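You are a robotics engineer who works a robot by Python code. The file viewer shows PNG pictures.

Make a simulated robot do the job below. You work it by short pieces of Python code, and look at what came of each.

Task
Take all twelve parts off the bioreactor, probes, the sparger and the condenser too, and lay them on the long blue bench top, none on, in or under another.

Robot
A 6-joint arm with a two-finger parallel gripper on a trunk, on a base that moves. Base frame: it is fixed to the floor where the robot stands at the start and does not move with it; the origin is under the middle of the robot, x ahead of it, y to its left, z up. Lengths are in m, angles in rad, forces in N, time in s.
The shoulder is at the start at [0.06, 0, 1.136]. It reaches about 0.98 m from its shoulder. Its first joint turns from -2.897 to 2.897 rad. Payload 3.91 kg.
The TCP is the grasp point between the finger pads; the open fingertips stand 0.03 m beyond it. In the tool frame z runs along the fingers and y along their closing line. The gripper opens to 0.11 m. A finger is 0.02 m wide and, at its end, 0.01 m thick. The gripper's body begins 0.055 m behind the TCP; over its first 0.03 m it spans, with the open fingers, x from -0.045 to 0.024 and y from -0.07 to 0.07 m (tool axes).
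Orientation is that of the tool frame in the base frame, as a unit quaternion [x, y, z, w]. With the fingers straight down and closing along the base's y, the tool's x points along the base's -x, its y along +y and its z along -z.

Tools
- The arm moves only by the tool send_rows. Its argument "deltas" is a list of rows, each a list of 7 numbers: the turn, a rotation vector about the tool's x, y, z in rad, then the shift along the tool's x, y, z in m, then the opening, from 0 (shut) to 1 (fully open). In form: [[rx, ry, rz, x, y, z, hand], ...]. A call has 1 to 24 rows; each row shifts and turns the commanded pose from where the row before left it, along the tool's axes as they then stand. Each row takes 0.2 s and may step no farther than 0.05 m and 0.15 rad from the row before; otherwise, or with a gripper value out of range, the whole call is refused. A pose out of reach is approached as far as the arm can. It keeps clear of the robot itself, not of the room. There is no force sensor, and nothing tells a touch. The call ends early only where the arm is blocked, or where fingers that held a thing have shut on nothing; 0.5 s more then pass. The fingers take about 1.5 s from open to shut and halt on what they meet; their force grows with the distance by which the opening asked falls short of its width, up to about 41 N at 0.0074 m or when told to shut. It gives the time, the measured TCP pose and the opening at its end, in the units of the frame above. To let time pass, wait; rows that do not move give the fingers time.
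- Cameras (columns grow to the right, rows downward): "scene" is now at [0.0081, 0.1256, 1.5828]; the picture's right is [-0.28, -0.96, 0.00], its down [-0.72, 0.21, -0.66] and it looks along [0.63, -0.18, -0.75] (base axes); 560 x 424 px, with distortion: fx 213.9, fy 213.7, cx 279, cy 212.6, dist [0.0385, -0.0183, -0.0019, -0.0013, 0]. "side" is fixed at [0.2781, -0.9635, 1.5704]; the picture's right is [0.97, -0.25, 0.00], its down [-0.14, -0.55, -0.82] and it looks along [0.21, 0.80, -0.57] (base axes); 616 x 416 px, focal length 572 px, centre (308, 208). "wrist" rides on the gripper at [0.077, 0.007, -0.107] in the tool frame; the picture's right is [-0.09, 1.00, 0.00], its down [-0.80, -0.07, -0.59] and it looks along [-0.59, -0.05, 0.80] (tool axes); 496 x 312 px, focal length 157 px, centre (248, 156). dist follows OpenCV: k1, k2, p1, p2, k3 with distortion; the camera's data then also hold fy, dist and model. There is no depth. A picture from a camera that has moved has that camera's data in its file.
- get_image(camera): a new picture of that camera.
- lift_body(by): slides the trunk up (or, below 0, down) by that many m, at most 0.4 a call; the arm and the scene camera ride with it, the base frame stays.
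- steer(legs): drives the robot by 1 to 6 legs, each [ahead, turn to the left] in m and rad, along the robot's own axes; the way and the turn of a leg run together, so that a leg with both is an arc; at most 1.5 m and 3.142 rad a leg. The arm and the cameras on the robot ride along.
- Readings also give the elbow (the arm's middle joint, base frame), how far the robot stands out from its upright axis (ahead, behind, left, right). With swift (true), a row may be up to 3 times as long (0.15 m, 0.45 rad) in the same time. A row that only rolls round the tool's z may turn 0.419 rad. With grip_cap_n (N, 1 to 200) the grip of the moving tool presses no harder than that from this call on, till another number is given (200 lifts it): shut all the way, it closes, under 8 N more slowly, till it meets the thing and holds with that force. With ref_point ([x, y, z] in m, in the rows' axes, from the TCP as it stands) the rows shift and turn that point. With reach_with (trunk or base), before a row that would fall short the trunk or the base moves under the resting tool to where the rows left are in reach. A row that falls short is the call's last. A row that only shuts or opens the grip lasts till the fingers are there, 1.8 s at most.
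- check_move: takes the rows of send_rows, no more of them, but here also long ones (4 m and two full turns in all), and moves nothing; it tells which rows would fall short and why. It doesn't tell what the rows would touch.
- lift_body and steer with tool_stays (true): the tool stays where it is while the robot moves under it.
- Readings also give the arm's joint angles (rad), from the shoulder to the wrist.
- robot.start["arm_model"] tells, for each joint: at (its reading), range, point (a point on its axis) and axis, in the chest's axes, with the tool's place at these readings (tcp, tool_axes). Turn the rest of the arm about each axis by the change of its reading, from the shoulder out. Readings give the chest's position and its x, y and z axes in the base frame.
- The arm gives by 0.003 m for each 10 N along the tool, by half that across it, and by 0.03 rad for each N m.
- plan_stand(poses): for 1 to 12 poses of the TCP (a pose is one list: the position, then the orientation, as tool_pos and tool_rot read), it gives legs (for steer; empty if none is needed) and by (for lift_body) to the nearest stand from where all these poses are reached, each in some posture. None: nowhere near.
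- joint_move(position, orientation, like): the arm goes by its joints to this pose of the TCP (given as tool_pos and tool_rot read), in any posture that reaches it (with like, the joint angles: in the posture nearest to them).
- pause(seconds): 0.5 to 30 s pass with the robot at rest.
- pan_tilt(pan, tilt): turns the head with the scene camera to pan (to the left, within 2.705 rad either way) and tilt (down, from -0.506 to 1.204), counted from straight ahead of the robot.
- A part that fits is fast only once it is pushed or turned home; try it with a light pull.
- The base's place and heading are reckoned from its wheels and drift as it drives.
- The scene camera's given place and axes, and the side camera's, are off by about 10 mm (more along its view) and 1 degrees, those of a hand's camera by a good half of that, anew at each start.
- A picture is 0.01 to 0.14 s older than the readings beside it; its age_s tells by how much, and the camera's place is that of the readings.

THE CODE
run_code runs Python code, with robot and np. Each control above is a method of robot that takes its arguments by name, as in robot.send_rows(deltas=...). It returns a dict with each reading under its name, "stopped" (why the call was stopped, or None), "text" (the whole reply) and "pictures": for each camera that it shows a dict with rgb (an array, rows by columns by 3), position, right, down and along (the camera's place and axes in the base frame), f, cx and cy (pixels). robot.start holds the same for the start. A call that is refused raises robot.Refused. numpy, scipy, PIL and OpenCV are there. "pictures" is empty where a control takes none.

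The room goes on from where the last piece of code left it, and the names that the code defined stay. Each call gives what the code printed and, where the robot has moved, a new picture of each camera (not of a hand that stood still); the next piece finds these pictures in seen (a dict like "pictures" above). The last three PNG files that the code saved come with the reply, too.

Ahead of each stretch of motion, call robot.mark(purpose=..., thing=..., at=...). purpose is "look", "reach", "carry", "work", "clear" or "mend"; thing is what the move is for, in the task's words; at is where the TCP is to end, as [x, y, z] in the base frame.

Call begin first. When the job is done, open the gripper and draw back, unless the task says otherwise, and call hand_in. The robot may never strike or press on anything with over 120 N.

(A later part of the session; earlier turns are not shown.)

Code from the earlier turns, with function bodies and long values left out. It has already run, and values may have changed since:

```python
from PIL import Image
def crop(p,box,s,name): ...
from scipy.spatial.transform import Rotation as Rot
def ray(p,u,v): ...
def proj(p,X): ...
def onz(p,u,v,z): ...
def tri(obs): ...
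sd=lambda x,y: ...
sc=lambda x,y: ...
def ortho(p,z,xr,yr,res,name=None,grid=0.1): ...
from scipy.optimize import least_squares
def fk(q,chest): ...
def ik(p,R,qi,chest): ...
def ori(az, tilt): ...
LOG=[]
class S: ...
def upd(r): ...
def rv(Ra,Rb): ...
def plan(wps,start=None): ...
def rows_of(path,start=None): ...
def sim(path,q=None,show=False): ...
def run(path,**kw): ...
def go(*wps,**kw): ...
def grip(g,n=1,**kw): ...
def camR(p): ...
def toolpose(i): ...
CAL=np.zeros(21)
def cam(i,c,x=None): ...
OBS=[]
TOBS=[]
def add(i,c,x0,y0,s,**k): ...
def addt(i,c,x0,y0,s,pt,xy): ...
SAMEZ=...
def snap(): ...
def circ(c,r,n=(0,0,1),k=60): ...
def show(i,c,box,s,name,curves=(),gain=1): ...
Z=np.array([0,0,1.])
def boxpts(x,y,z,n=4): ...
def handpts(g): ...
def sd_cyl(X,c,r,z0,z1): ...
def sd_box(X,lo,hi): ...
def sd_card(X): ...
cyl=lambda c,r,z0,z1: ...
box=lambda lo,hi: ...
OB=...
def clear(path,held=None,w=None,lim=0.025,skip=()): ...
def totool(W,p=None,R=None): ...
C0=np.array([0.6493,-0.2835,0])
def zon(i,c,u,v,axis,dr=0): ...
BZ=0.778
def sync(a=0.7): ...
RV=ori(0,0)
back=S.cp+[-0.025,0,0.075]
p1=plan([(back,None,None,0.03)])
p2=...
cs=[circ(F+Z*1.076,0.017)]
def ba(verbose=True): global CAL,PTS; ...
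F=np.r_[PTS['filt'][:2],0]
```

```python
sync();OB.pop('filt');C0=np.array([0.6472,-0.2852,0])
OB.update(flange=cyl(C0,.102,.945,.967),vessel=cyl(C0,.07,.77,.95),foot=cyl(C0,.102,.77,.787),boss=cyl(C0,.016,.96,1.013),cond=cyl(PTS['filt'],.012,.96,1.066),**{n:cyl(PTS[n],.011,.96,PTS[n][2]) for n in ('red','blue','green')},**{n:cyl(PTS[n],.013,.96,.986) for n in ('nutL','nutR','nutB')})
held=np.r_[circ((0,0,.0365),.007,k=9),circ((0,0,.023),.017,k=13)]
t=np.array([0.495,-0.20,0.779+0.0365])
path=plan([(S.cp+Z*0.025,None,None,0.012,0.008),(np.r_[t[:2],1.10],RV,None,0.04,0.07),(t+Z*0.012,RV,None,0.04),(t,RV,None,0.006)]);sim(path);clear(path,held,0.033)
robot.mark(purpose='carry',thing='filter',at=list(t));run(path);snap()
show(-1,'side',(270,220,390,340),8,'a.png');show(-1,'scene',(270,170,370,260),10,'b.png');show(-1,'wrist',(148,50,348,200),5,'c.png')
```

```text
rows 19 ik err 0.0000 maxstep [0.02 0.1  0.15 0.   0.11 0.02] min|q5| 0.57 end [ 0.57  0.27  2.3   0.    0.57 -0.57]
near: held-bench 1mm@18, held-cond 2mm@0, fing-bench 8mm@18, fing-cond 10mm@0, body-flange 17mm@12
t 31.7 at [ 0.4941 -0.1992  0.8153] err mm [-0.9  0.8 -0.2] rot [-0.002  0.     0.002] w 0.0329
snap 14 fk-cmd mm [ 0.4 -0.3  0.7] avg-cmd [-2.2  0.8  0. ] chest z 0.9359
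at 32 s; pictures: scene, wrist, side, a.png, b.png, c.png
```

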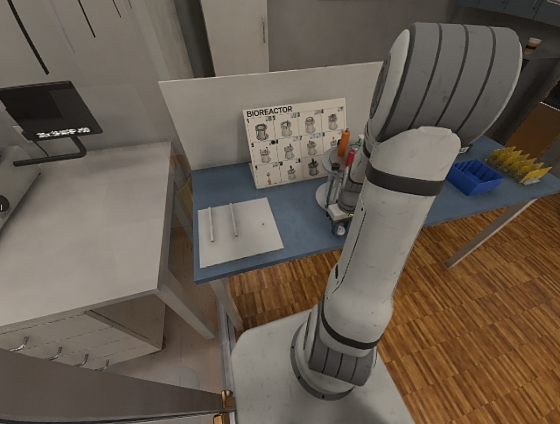

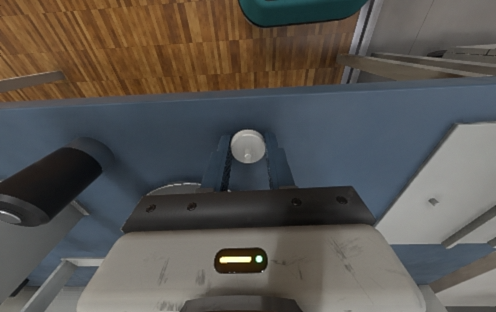

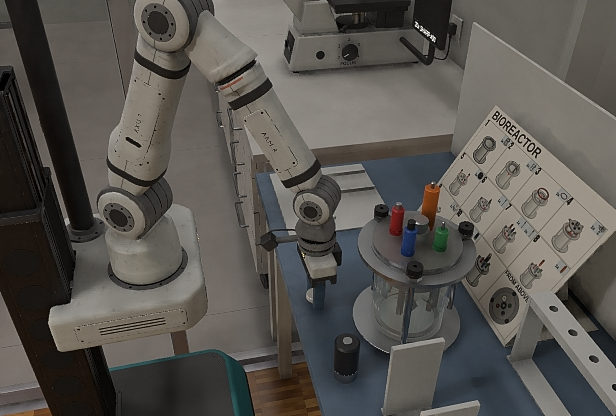

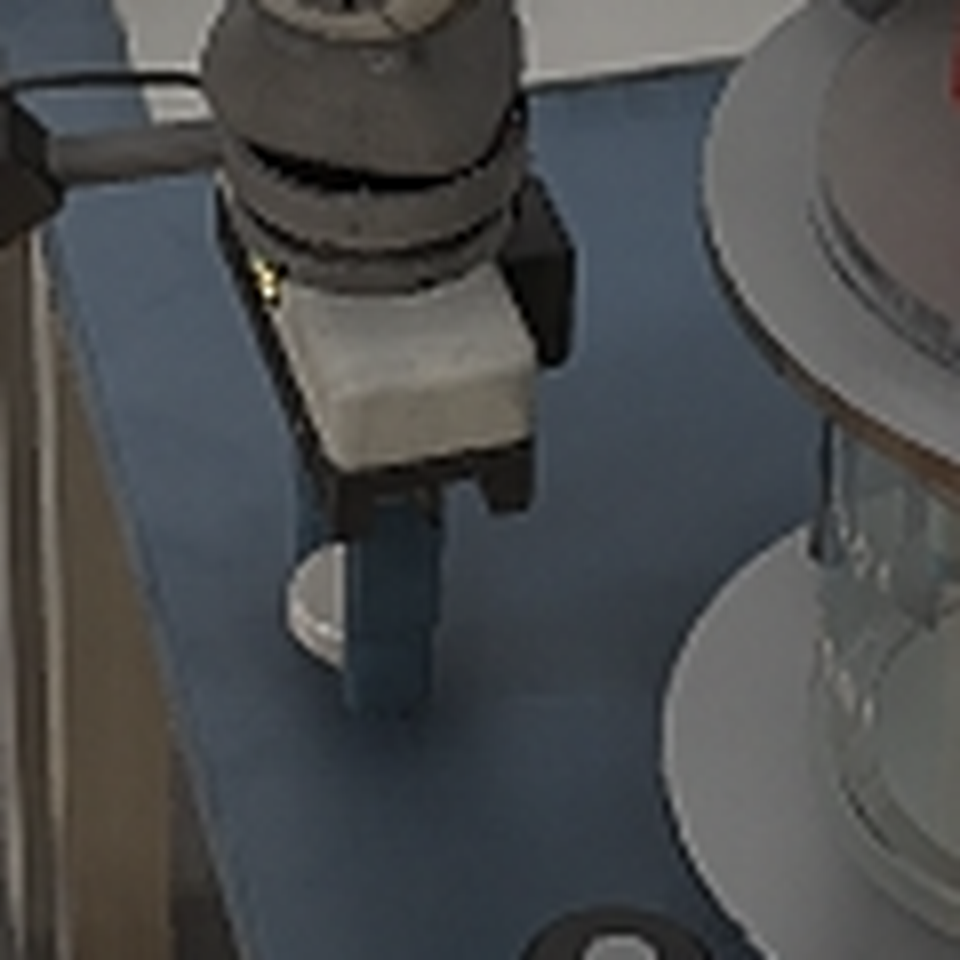

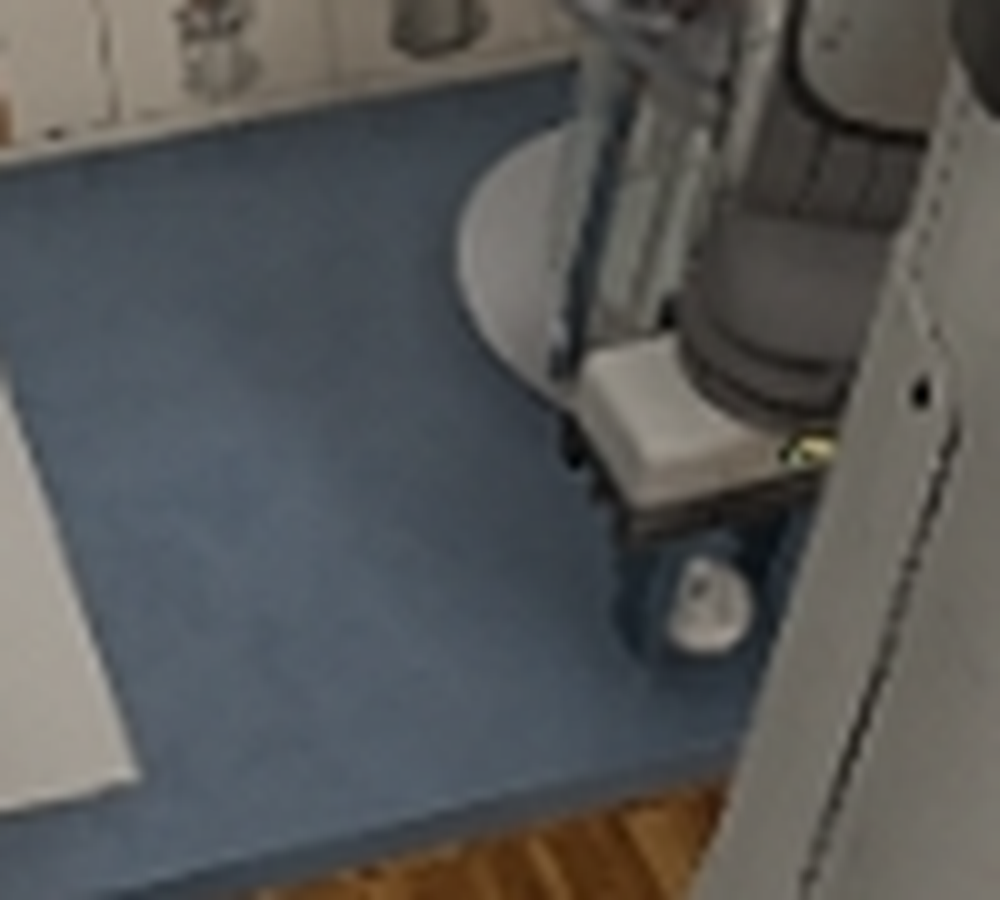

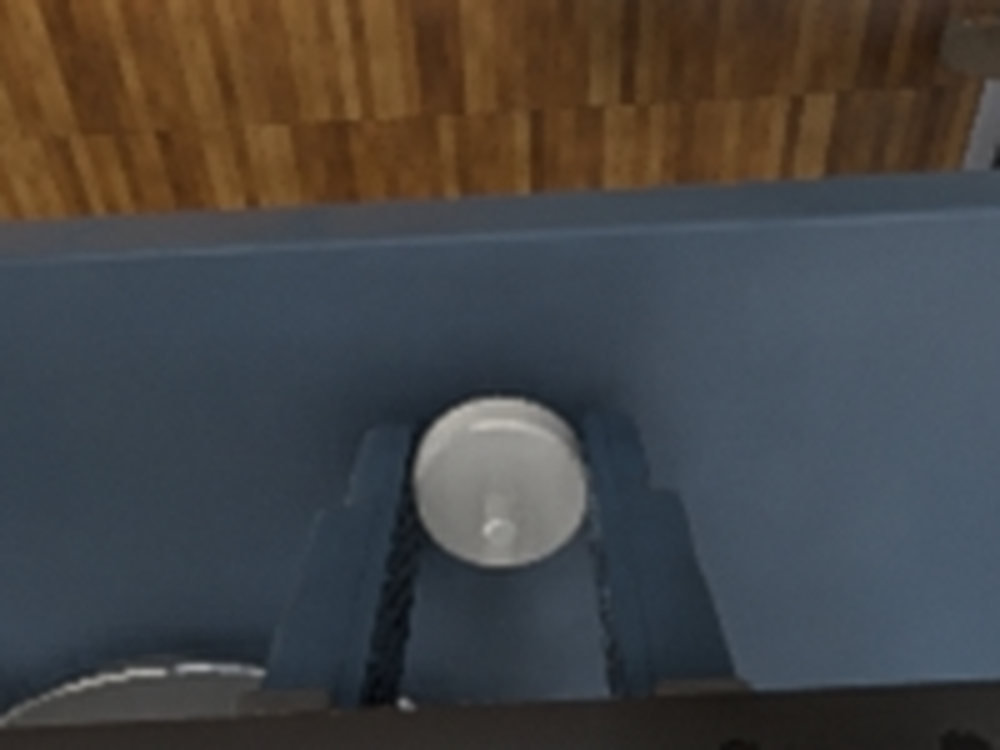

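```python
robot.mark(purpose='clear',thing='filter',at=list(S.cp))
run([(S.cp,S.cR,0.037),(S.cp,S.cR,0.046)]);snap();sync()
OB['filter']=cyl(t,.017,BZ,BZ+.034)
show(-1,'wrist',(148,50,348,200),5,'c.png')
def rod(top,segs): return np.concatenate([circ(np.r_[top[:2],z],r,k=9) for z0,z1,r in segs for z in np.linspace(z0,z1,max(2,int(abs(z1-z0)/0.015)))])
RC=ori(0,70);gc=np.r_[F[:2]+[0.0005,0.0005],1.03];dC=0.009;tc=gc-RC[:,2]*(0.03-dC)
up=S.cp+[-0.01,0,0.06]
p1=plan([(up,None,None,0.03)]);clear(p1)
p2=plan([(np.array([0.47,-0.22,1.02]),ori(0,25),None,0.045,0.06),(tc-RC[:,2]*0.11+Z*0.01,RC,0.044,0.04,0.04),(tc-RC[:,2]*0.035,RC,0.044,0.025)],start=p1[-1]);Q=sim(p1+p2);clear(p2)
clear([(tc,RC,0.044)])
heldC=totool(rod(gc,[(0.975,1.053,.012),(0.955,0.975,.006),(1.053,1.066,.004)]),tc,RC)
RD=ori(174,-20);gd=np.array([0.80,0.07,BZ+0.014]);td=gd-RD[:,2]*(0.03-dC)
def slerp(Ra,Rb,f): return Ra@Rot.from_rotvec(f*rv(Ra,Rb)).as_matrix()
p3=plan([(tc+Z*0.06,None,None,0.015,0.02),(np.array([0.68,-0.08,1.09]),slerp(RC,RD,0.45),None,0.043,0.08),(td+[-0.015,0,0.11],RD,None,0.043,0.05),(td+Z*0.012,RD,None,0.03)],start=(tc,RC,0));sim(p3,Q[-1],True);clear(p3,heldC,0.024,skip=('cond',))
```

```text
t 32.7 at [ 0.4938 -0.2002  0.8144] err mm [-1.2 -0.2 -1.1] rot [-0.002  0.     0.002] w 0.0457
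snap 15 fk-cmd mm [ 0.6 -0.5 -0.5] avg-cmd [-1.8 -0.3 -1. ] chest z 0.9358
near: fing-filter 6mm@0, fing-bench 13mm@0, body-flange 21mm@1
rows 21 ik err 0.0000 maxstep [0.07 0.1  0.02 0.21 0.06 0.18] min|q5| 0.58 end [ 0.8   0.05  2.24  1.82  0.77 -2.25]
near: fing-blue 7mm@15, fing-red 13mm@15, fing-boss 16mm@15, fing-cond 18mm@15
near: fing-blue 8mm@0, fing-cond 10mm@0, fing-boss 10mm@0, body-blue 11mm@0, body-red 13mm@0, fing-red 13mm@0, fing-green 13mm@0, cam-flange 19mm@0
rows 32 ik err 0.0000 maxstep [0.05 0.05 0.03 0.12 0.05 0.08] min|q5| 0.47 end [-0.14  0.6   1.74 -0.18  0.47 -2.75]
[[ 0.74  0.11  2.18  1.88  0.73 -2.27]
 [ 0.74  0.09  2.16  1.83  0.71 -2.21]
 [ 0.74  0.07  2.14  1.78  0.7  -2.15]
 [ 0.74  0.05  2.12  1.74  0.7  -2.09]
 [ 0.74  0.04  2.11  1.7   0.7  -2.07]
 [ 0.72  0.03  2.11  1.67  0.72 -2.12]
 [ 0.71  0.03  2.1   1.62  0.75 -2.2 ]
 [ 0.68  0.02  2.1   1.56  0.78 -2.27]
 [ 0.65  0.02  2.09  1.5   0.79 -2.34]
 [ 0.62  0.02  2.08  1.44  0.81 -2.4 ]
 [ 0.59  0.01  2.07  1.36  0.82 -2.45]
 [ 0.55  0.01  2.05  1.29  0.82 -2.5 ]
 [ 0.51  0.01  2.03  1.21  0.82 -2.54]
 [ 0.46  0.01  2.01  1.12  0.82 -2.57]
 [ 0.42  0.03  1.99  1.04  0.82 -2.61]
 [ 0.37  0.05  1.97  0.97  0.8  -2.66]
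 [ 0.32  0.08  1.94  0.89  0.79 -2.71]
 [ 0.27  0.11  1.92  0.81  0.77 -2.75]
 [ 0.23  0.14  1.9   0.72  0.75 -2.78]
 [ 0.18  0.18  1.88  0.62  0.73 -2.8 ]
 [ 0.13  0.21  1.85  0.52  0.71 -2.82]
 [ 0.08  0.25  1.83  0.41  0.69 -2.83]
 [ 0.03  0.28  1.8   0.3   0.68 -2.83]
 [-0.02  0.32  1.78  0.18  0.67 -2.82]
 [-0.07  0.36  1.75  0.07  0.66 -2.81]
 [-0.11  0.4   1.73 -0.05  0.66 -2.81]
 [-0.13  0.44  1.73 -0.11  0.63 -2.8 ]
 [-0.14  0.48  1.73 -0.15  0.59 -2.78]
 [-0.14  0.53  1.74 -0.16  0.54 -2.77]
 [-0.14  0.57  1.74 -0.17  0.5  -2.76]
 [-0.14  0.59  1.74 -0.18  0.48 -2.75]
 [-0.14  0.6   1.74 -0.18  0.47 -2.75]]
near: held-flange -5mm@0, held-boss 12mm@2, held-vessel 12mm@0, body-blue 12mm@0, fing-red 14mm@0, held-bench 14mm@31, fing-bench 14mm@31, body-red 16mm@0, fing-card 17mm@30, fing-boss 17mm@0, fing-blue 19mm@0, held-card 21mm@25, cam-flange 21mm@0, fing-green 23mm@0, held-mat 24mm@31
at 33 s; pictures: scene, wrist, side, c.png
```

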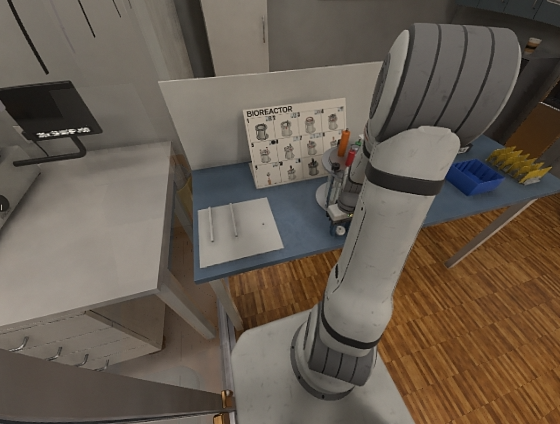

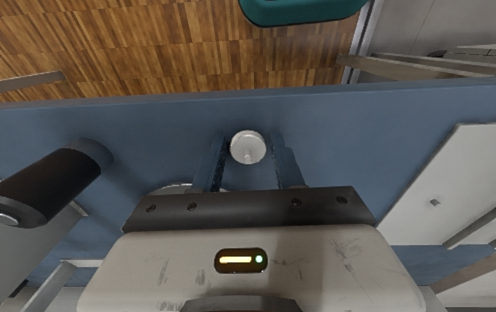

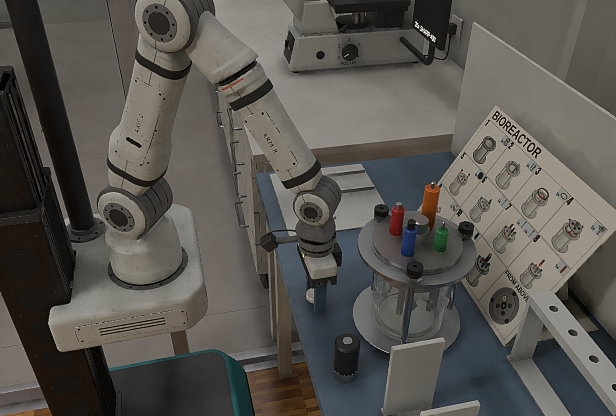

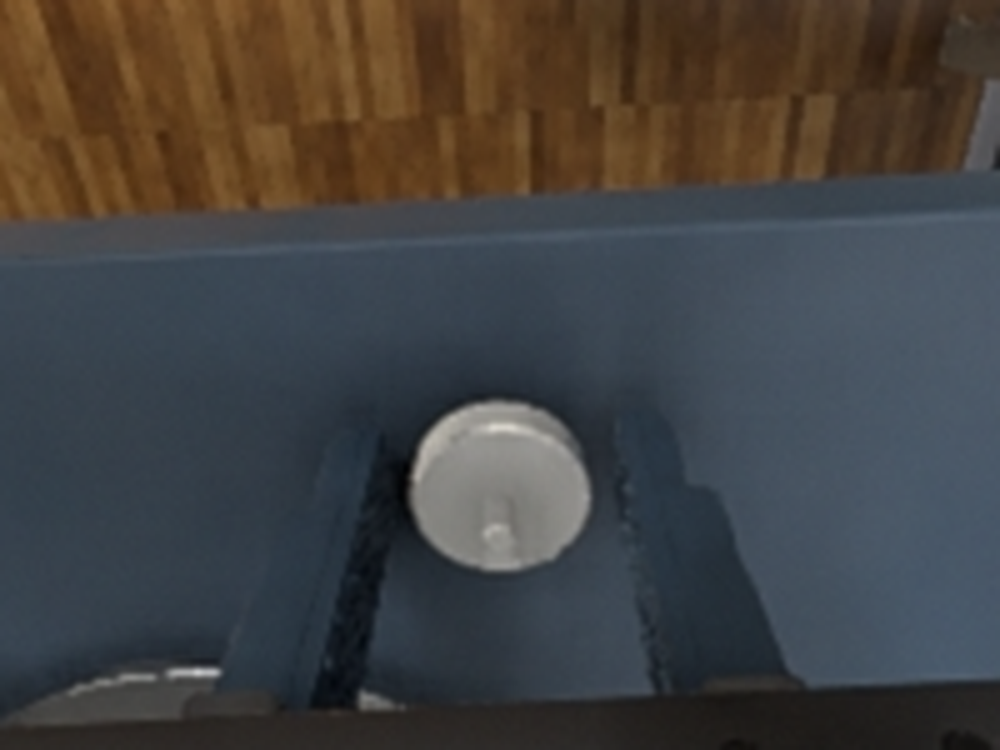

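```python
BZ=0.7795;OB['bench']=box((.445,-1.25,.74),(1.02,.29,BZ))
gc[2]=1.035;tc=gc-RC[:,2]*(0.03-dC)
p2=plan([(np.array([0.47,-0.22,1.02]),ori(0,25),None,0.045,0.06),(tc-RC[:,2]*0.11+Z*0.01,RC,0.044,0.04,0.04),(tc-RC[:,2]*0.035,RC,0.042,0.025)],start=p1[-1]);clear(p2)
robot.mark(purpose='clear',thing='filter',at=list(up));run(p1)
robot.mark(purpose='reach',thing='condenser',at=list(tc));run(p2);snap()
cs=[circ(np.r_[gc[:2],1.053],0.012),circ(PTS['red'],0.005),circ(PTS['blue'],0.006),circ(PTS['green'],0.0025),circ(PTS['boss'],0.012)]
show(-1,'wrist',(98,0,398,200),5,'a.png',cs);show(-1,'side',(300,110,520,320),5,'b.png',cs)
```

```text
near: fing-blue 11mm@15, fing-red 16mm@15, fing-cond 17mm@15, fing-boss 22mm@15
t 34.1 at [ 0.4858 -0.2004  0.8746] err mm [ 2.  -0.2 -0.2] rot [-0.001  0.001  0.001] w 0.0457
t 37.6 at [ 0.6239 -0.2576  1.0541] err mm [ 0.3  0.3 -0.1] rot [ 0.001  0.006 -0.002] w 0.0426
snap 16 fk-cmd mm [ 2.6 -0.  -0.2] avg-cmd [ 0.5 -0.1 -0.3] chest z 0.9358
at 38 s; pictures: scene, wrist, side, a.png, b.png
```

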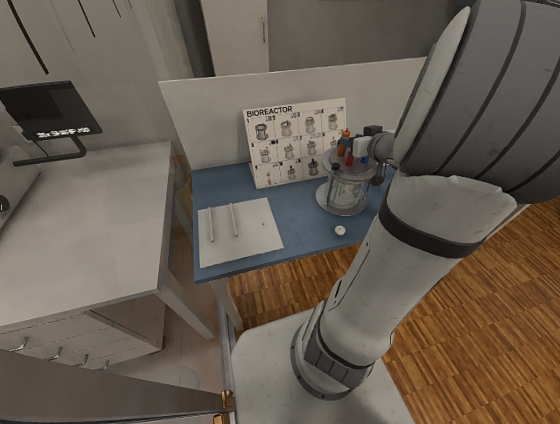

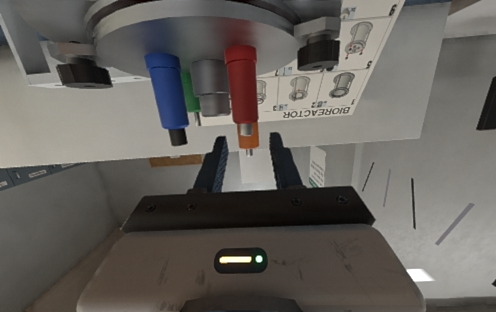

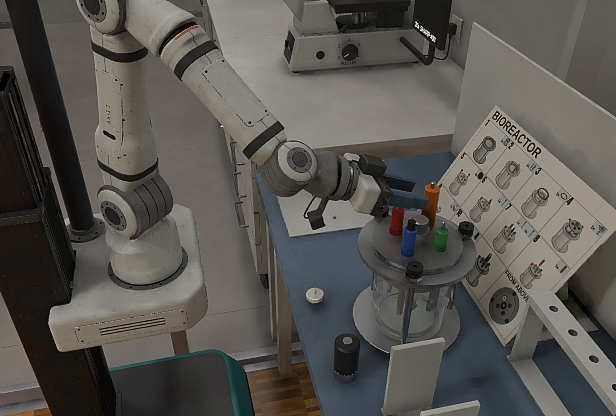

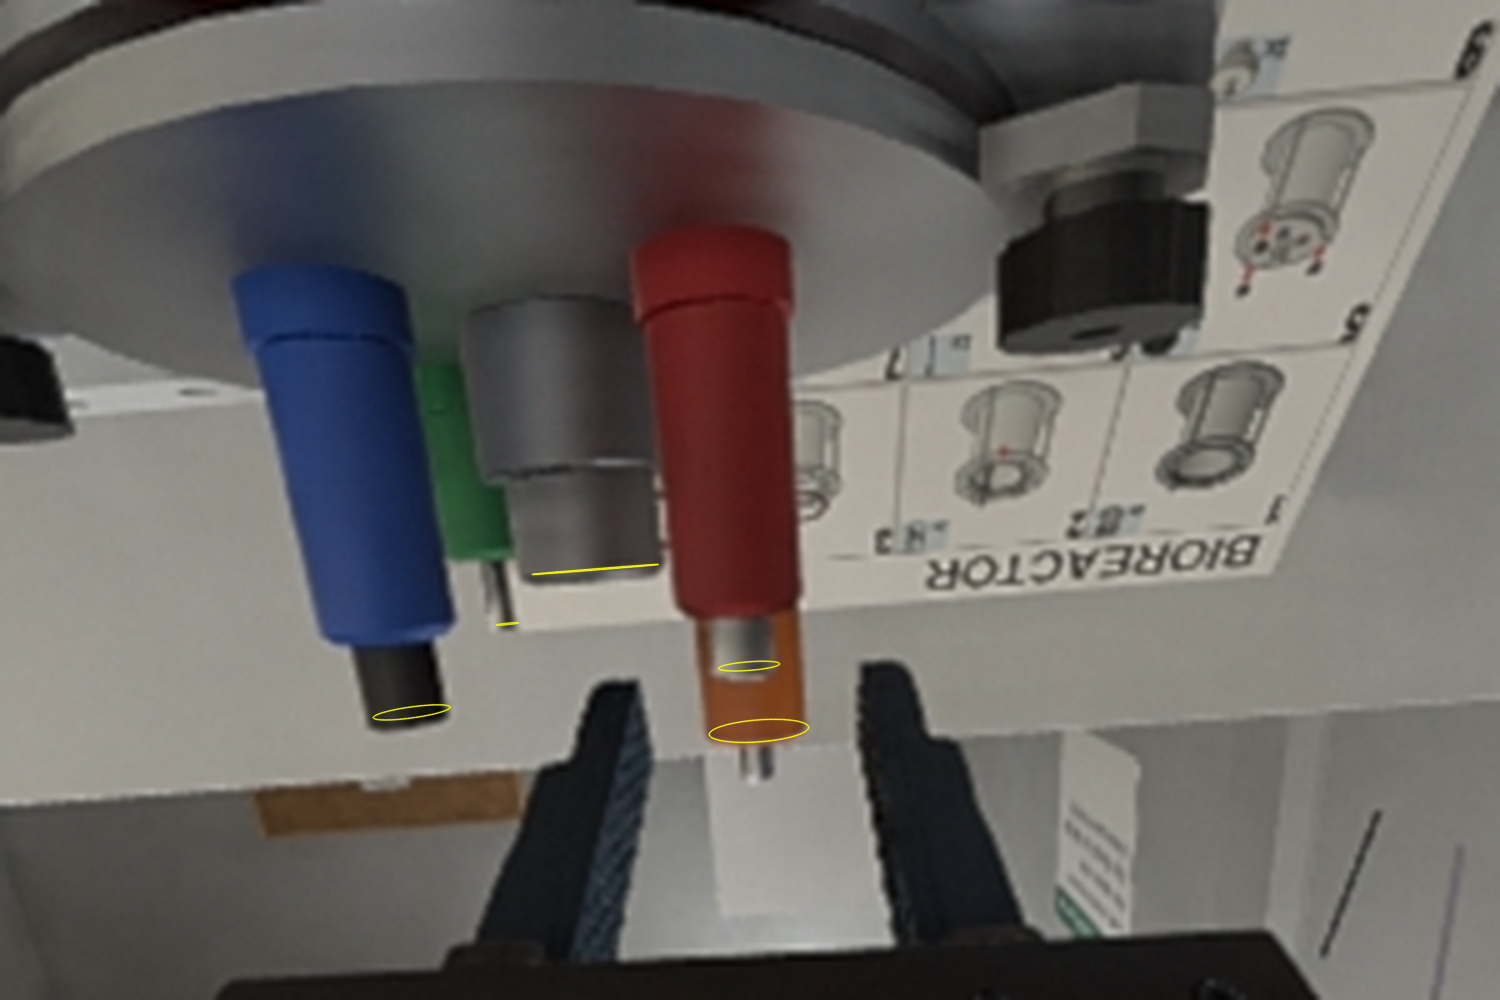

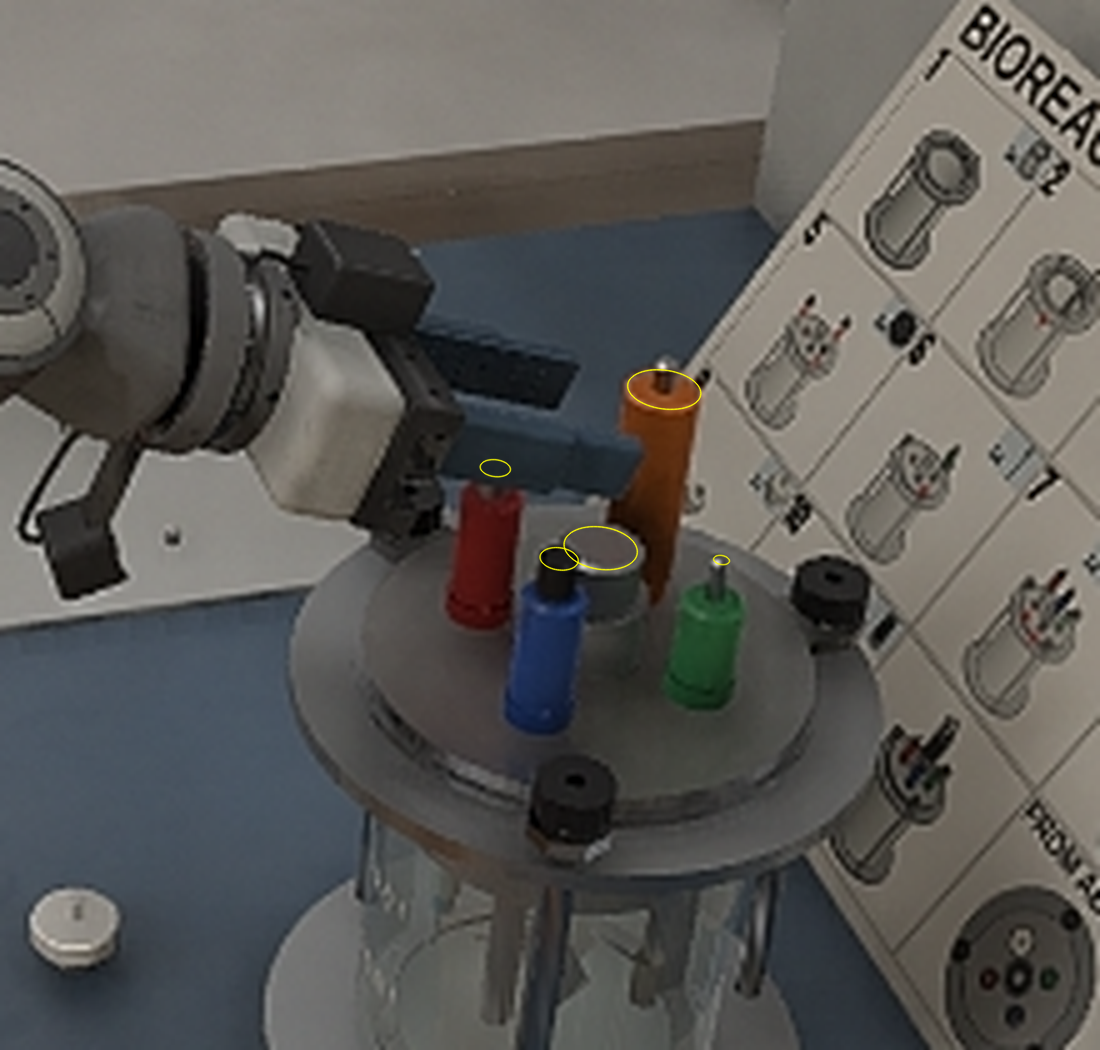

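```python
def fingers(i):
    tp,tR=toolpose(i%len(LOG));h=LOG[i]['w']/2
    return [tp+np.array([[-.01,y,0],[-.01,y,.03],[.01,y,.03],[.01,y,0]])@tR.T for y in (h,-h-.01)]
print([(proj(cam(16,'side'),f[1:3])-[300,110])*5 for f in fingers(16)])
W=lambda u,v,ax,dr:zon(16,'wrist',98+u/5,v/5,ax,dr)
print('plate top',W(710,226,PTS['red'],.011),'collar top',W(715,298,PTS['red'],.011),'red head top',W(738,619,PTS['red'],.0095),'blue head top',W(386,642,PTS['blue'],.0095),'green',W(478,558,PTS['green'],.0095),'boss step',W(575,463,C0,.016))
print('rim top',W(500,80,C0,.078),'rim bottom',W(500,0,C0,.078),'nut knob bottom',W(1125,200,PTS['nutL'],.013),'nut base',W(1115,170,PTS['nutL'],.008))
sync();gc[:2]=[0.6758,-0.2583];tc=gc-RC[:,2]*(0.03-dC)
robot.mark(purpose='reach',thing='condenser',at=list(tc))
go((tc,RC,0.038,0.015));grip(0,grip_cap_n=30);snap()
robot.mark(purpose='work',thing='condenser',at=list(S.cp+Z*0.007))
go((S.cp+Z*0.007,None,None,0.003));snap()
show(-2,'side',(360,150,490,270),8,'a.png',fingers(-2));show(-1,'side',(360,150,490,270),8,'b.png');show(-1,'scene',(310,110,400,190),10,'c.png')
```

```text
[array([[580.9986, 363.5376],
       [555.5219, 412.408 ]]), array([[645.4685, 449.7672],
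       [618.2037, 499.9375]])]
plate top (np.float64(0.9708), -0.0008) collar top (np.float64(0.9791), -0.0009) red head top (np.float64(1.021), -0.0012) blue head top (np.float64(1.0205), -0.0018) green (np.float64(1.0086), -0.004) boss step (np.float64(0.9951), -0.002)
rim top (np.float64(0.9719), -0.0062) rim bottom (np.float64(0.9663), -0.0045) nut knob bottom (np.float64(0.9755), 0.0021) nut base (np.float64(0.9706), 0.0007)
t 38.9 at [ 0.6587 -0.259   1.0426] err mm [ 2.6 -0.7  0.4] rot [-0.002 -0.004 -0.001] w 0.0397
t 40.4 at [ 0.6592 -0.2585  1.0421] err mm [ 3.1 -0.2 -0.1] rot [-0.002 -0.004 -0.001] w 0.0239
snap 17 fk-cmd mm [4.1 0.2 0.7] avg-cmd [ 2.5 -1.   0.1] chest z 0.9358
t 41.4 at [ 0.6591 -0.2582  1.0492] err mm [3.  0.1 0. ] rot [-0.    -0.001  0.   ] w 0.0239
snap 18 fk-cmd mm [ 4.4 -0.6  0.5] avg-cmd [ 2.4 -0.7 -0.3] chest z 0.9358
at 41 s; pictures: scene, wrist, side, a.png, b.png, c.png
```

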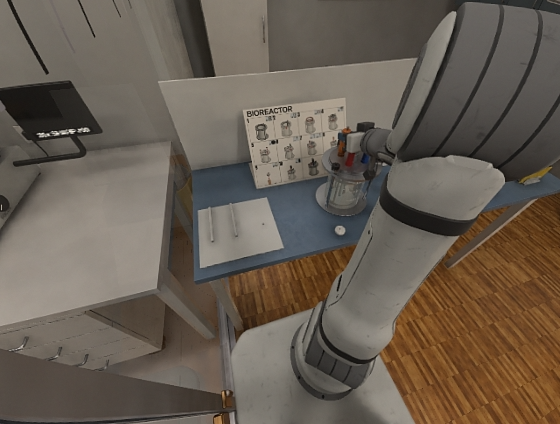

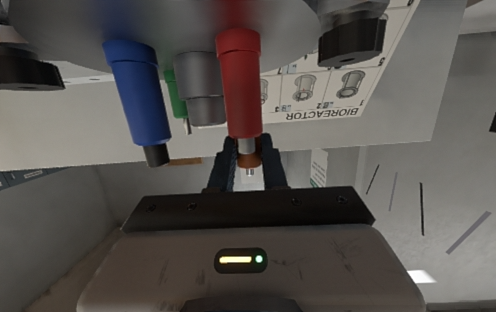

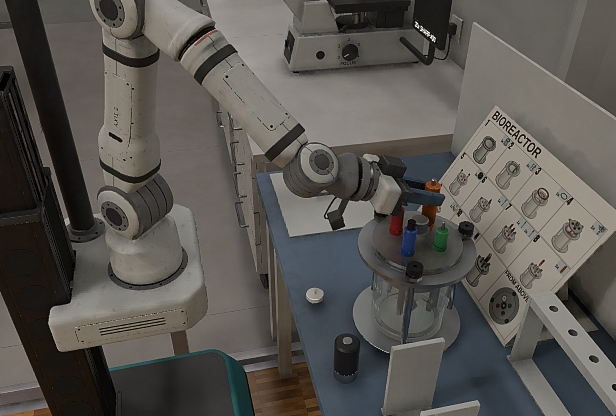

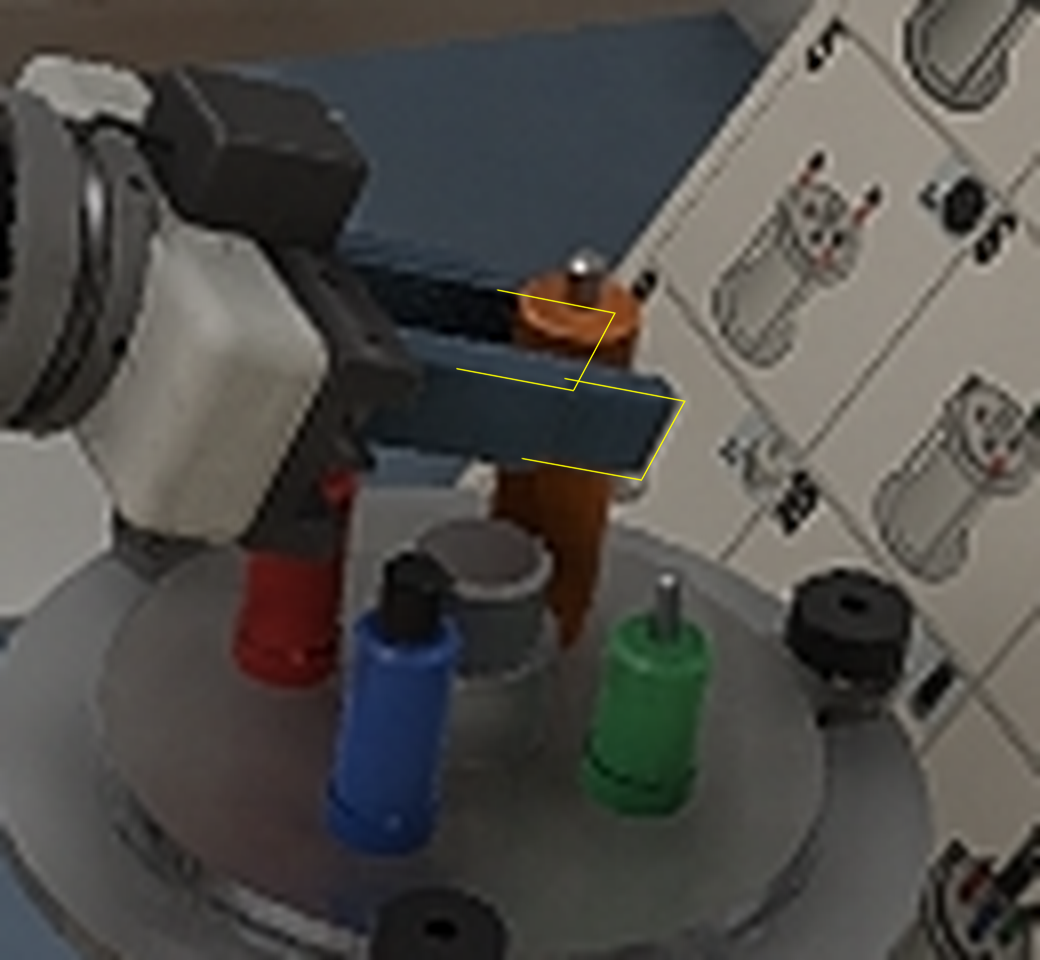

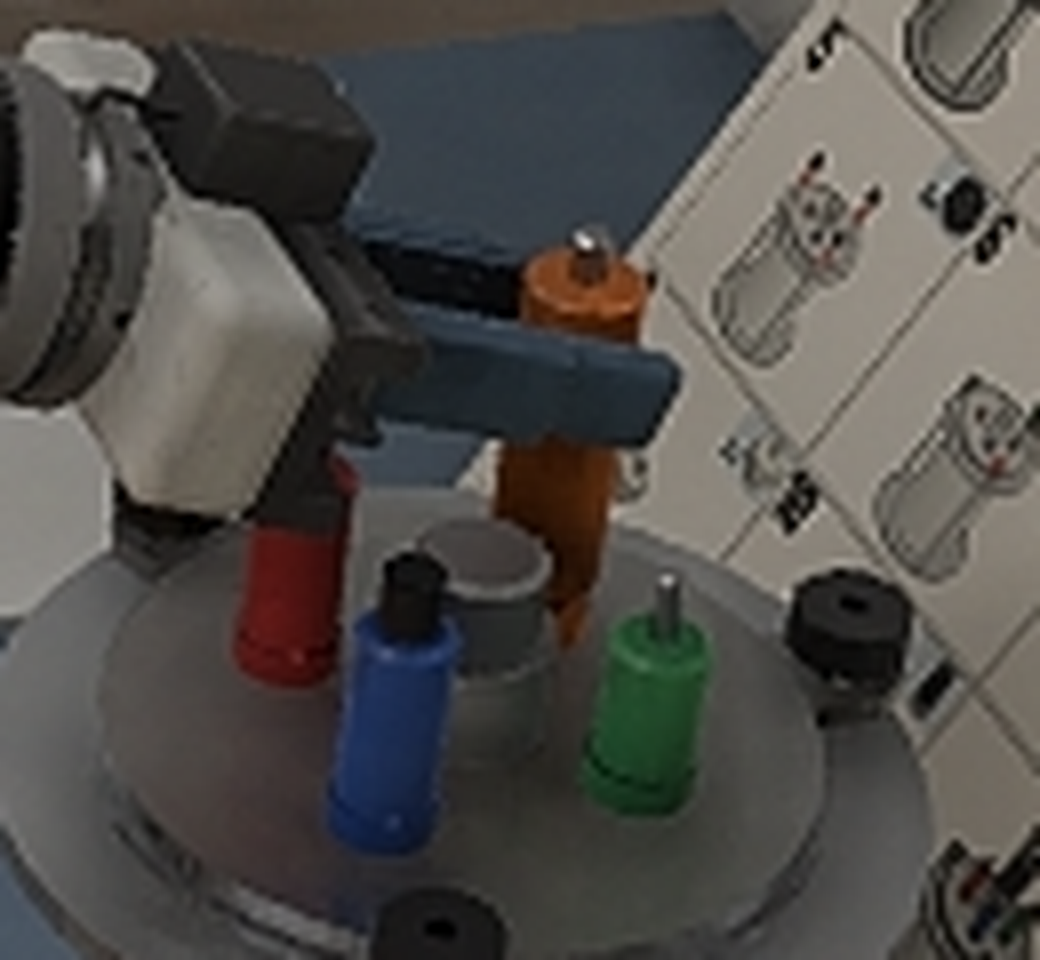

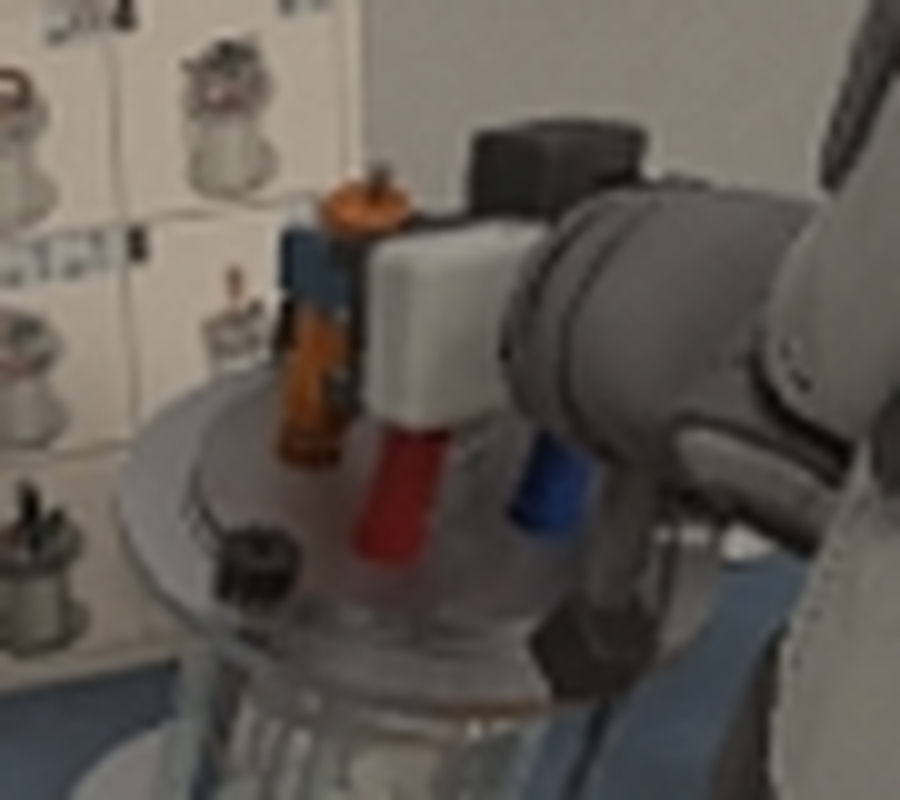

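```python
sync(0.9);OB.pop('cond')
tp,tR=toolpose(17);heldC=totool(rod(gc,[(0.979,1.053,.012),(0.96,0.979,.006),(1.053,1.066,.004)]),tp,RC);gtool=totool(gc,tp,RC);print(gtool)
RD=ori(174,-20);gd=np.array([0.80,0.075,BZ+0.015]);td=gd-RD@gtool
p3=plan([(S.cp+Z*0.055,None,None,0.015,0.02),(np.array([0.68,-0.08,1.09]),slerp(RC,RD,0.45),None,0.043,0.08),(td+[-0.015,0,0.11],RD,None,0.043,0.05),(td+Z*0.012,RD,None,0.03)]);sim(p3);clear(p3,heldC,0.024)
print(robot.check_move(deltas=rows_of(p3[1::2]+p3[-1:]))['text'])
robot.mark(purpose='carry',thing='condenser',at=list(td));run(p3);snap()
show(-1,'wrist',(0,0,496,220),3.2,'a.png');show(-1,'side',(340,100,500,240),7,'b.png');show(-1,'scene',(180,120,300,230),9,'c.png')
```

```text
[0.0009 0.001  0.0187]
rows 32 ik err 0.0000 maxstep [0.05 0.05 0.03 0.12 0.05 0.08] min|q5| 0.47 end [-0.15  0.6   1.74 -0.19  0.47 -2.73]
near: held-flange 6mm@0, held-boss 11mm@1, fing-bench 13mm@31, held-bench 15mm@31, body-blue 20mm@0, fing-card 23mm@31, body-red 23mm@0, held-vessel 23mm@0, fing-red 25mm@0, held-card 25mm@25
every row is in reach
t 48.8 at [0.7928 0.0771 0.8229] err mm [-0.1  0.4 -0.9] rot [ 0.003 -0.003 -0.006] w 0.0239
snap 19 fk-cmd mm [ 1.   0.3 -0.8] avg-cmd [-0.4  0.4 -1.1] chest z 0.9358
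at 49 s; pictures: scene, wrist, side, a.png, b.png, c.png
```

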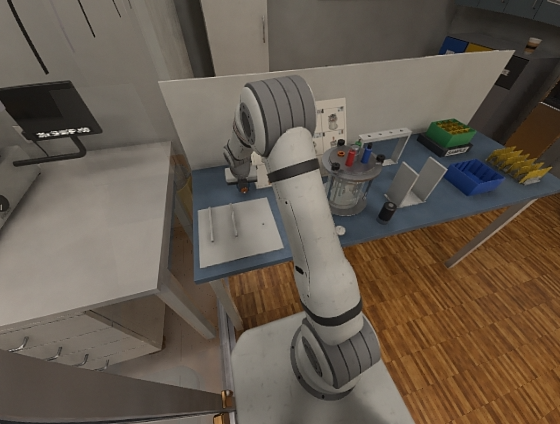

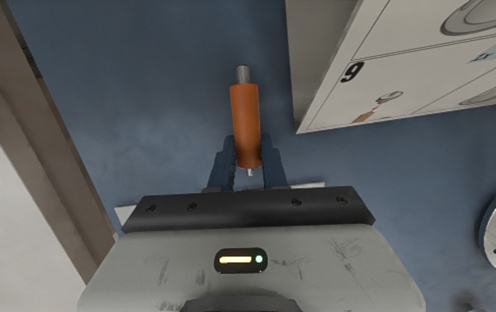

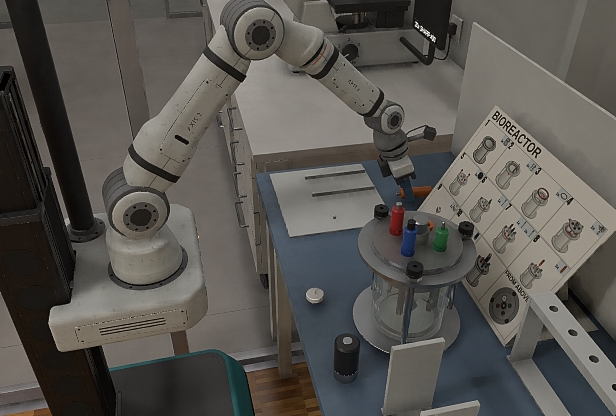

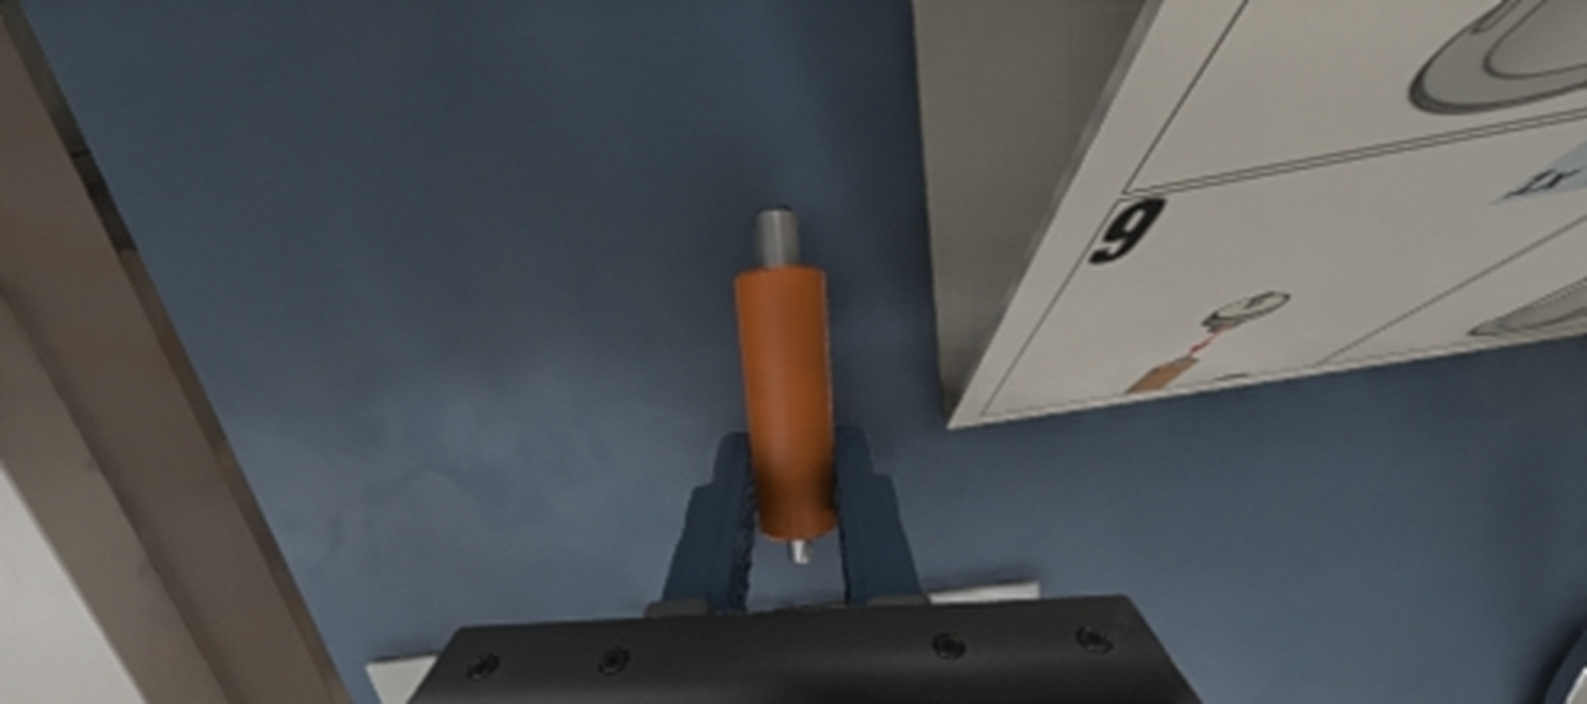

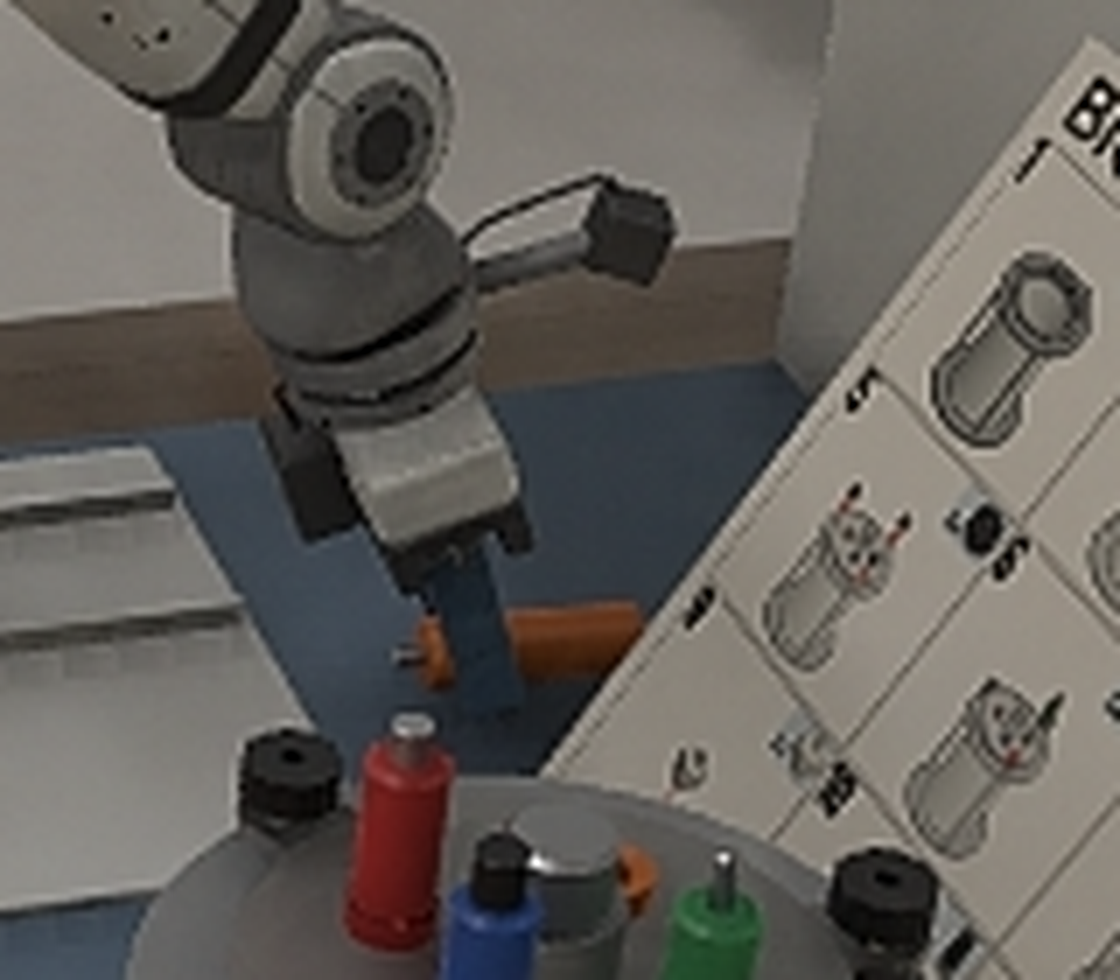

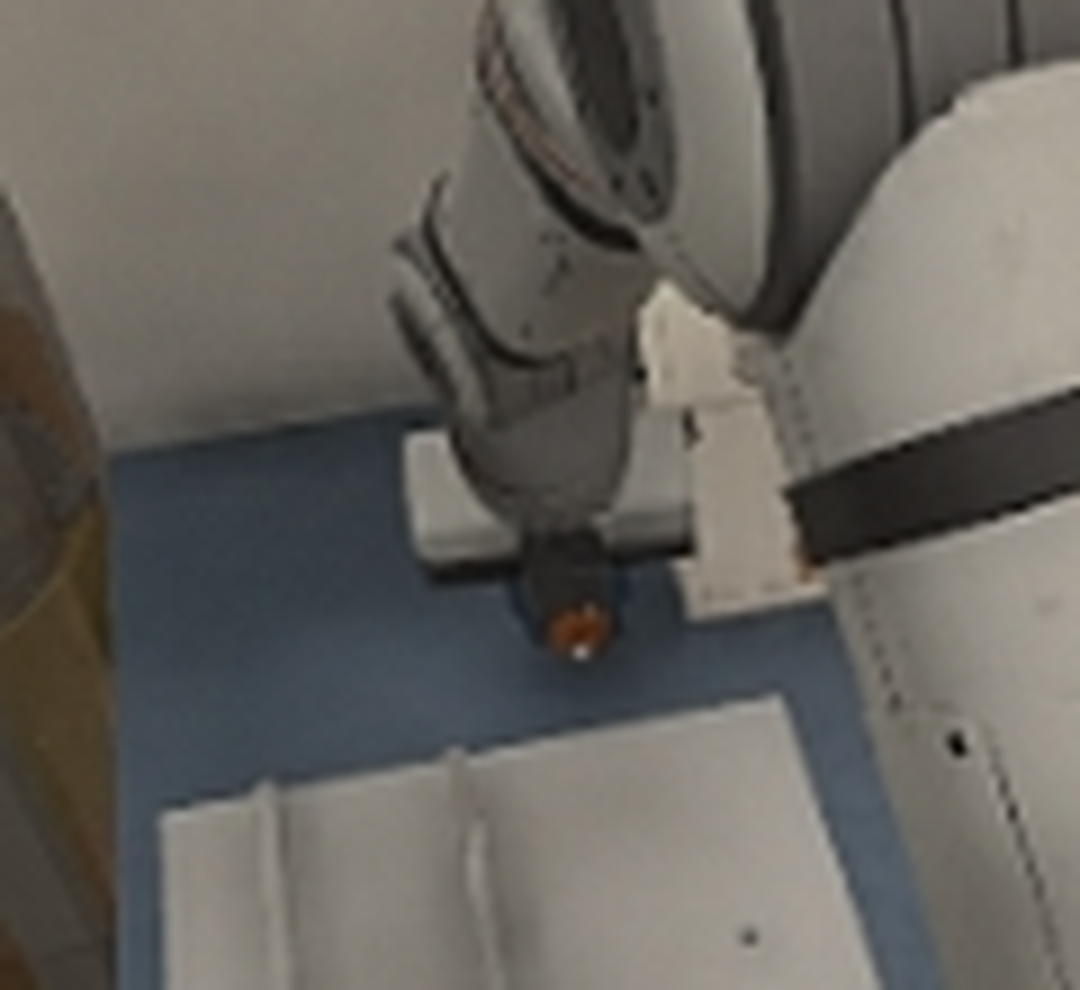

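```python
sync(0.9)
robot.mark(purpose='carry',thing='condenser',at=list(S.cp-Z*0.0105))
go((S.cp-Z*0.0105,None,None,0.005));snap()
robot.mark(purpose='clear',thing='condenser',at=list(S.cp))
run([(S.cp,S.cR,g) for g in (0.028,0.028,0.028,0.038)]);snap()
import time;time.sleep(1.5);snap()
def strip(idx,c,box,s,name):
    ims=[np.array(Image.fromarray(np.asarray(LOG[i][c]['rgb']).astype(np.uint8)).crop(box).resize((int((box[2]-box[0])*s),int((box[3]-box[1])*s)),Image.LANCZOS)) for i in idx];Image.fromarray(np.hstack(ims)).save(name)
strip([-3,-2,-1],'wrist',(198,40,298,200),5,'a.png')
```

```text
t 49.7 at [0.793  0.0775 0.8131] err mm [0.5 0.5 0.8] rot [ 0.002 -0.002 -0.003] w 0.0239
snap 20 fk-cmd mm [1.2 1.1 1.8] avg-cmd [0.5 0.6 1.3] chest z 0.9358
t 51.1 at [0.7937 0.0771 0.8133] err mm [1.2 0.1 1. ] rot [ 0.003  0.005 -0.003] w 0.0381
snap 21 fk-cmd mm [1.7 0.2 1.1] avg-cmd [ 1.  -0.3  0.9] chest z 0.9358
snap 22 fk-cmd mm [1.7 0.2 1.1] avg-cmd [ 1.  -0.3  0.9] chest z 0.9358
at 51 s; pictures: scene, wrist, side, a.png
```

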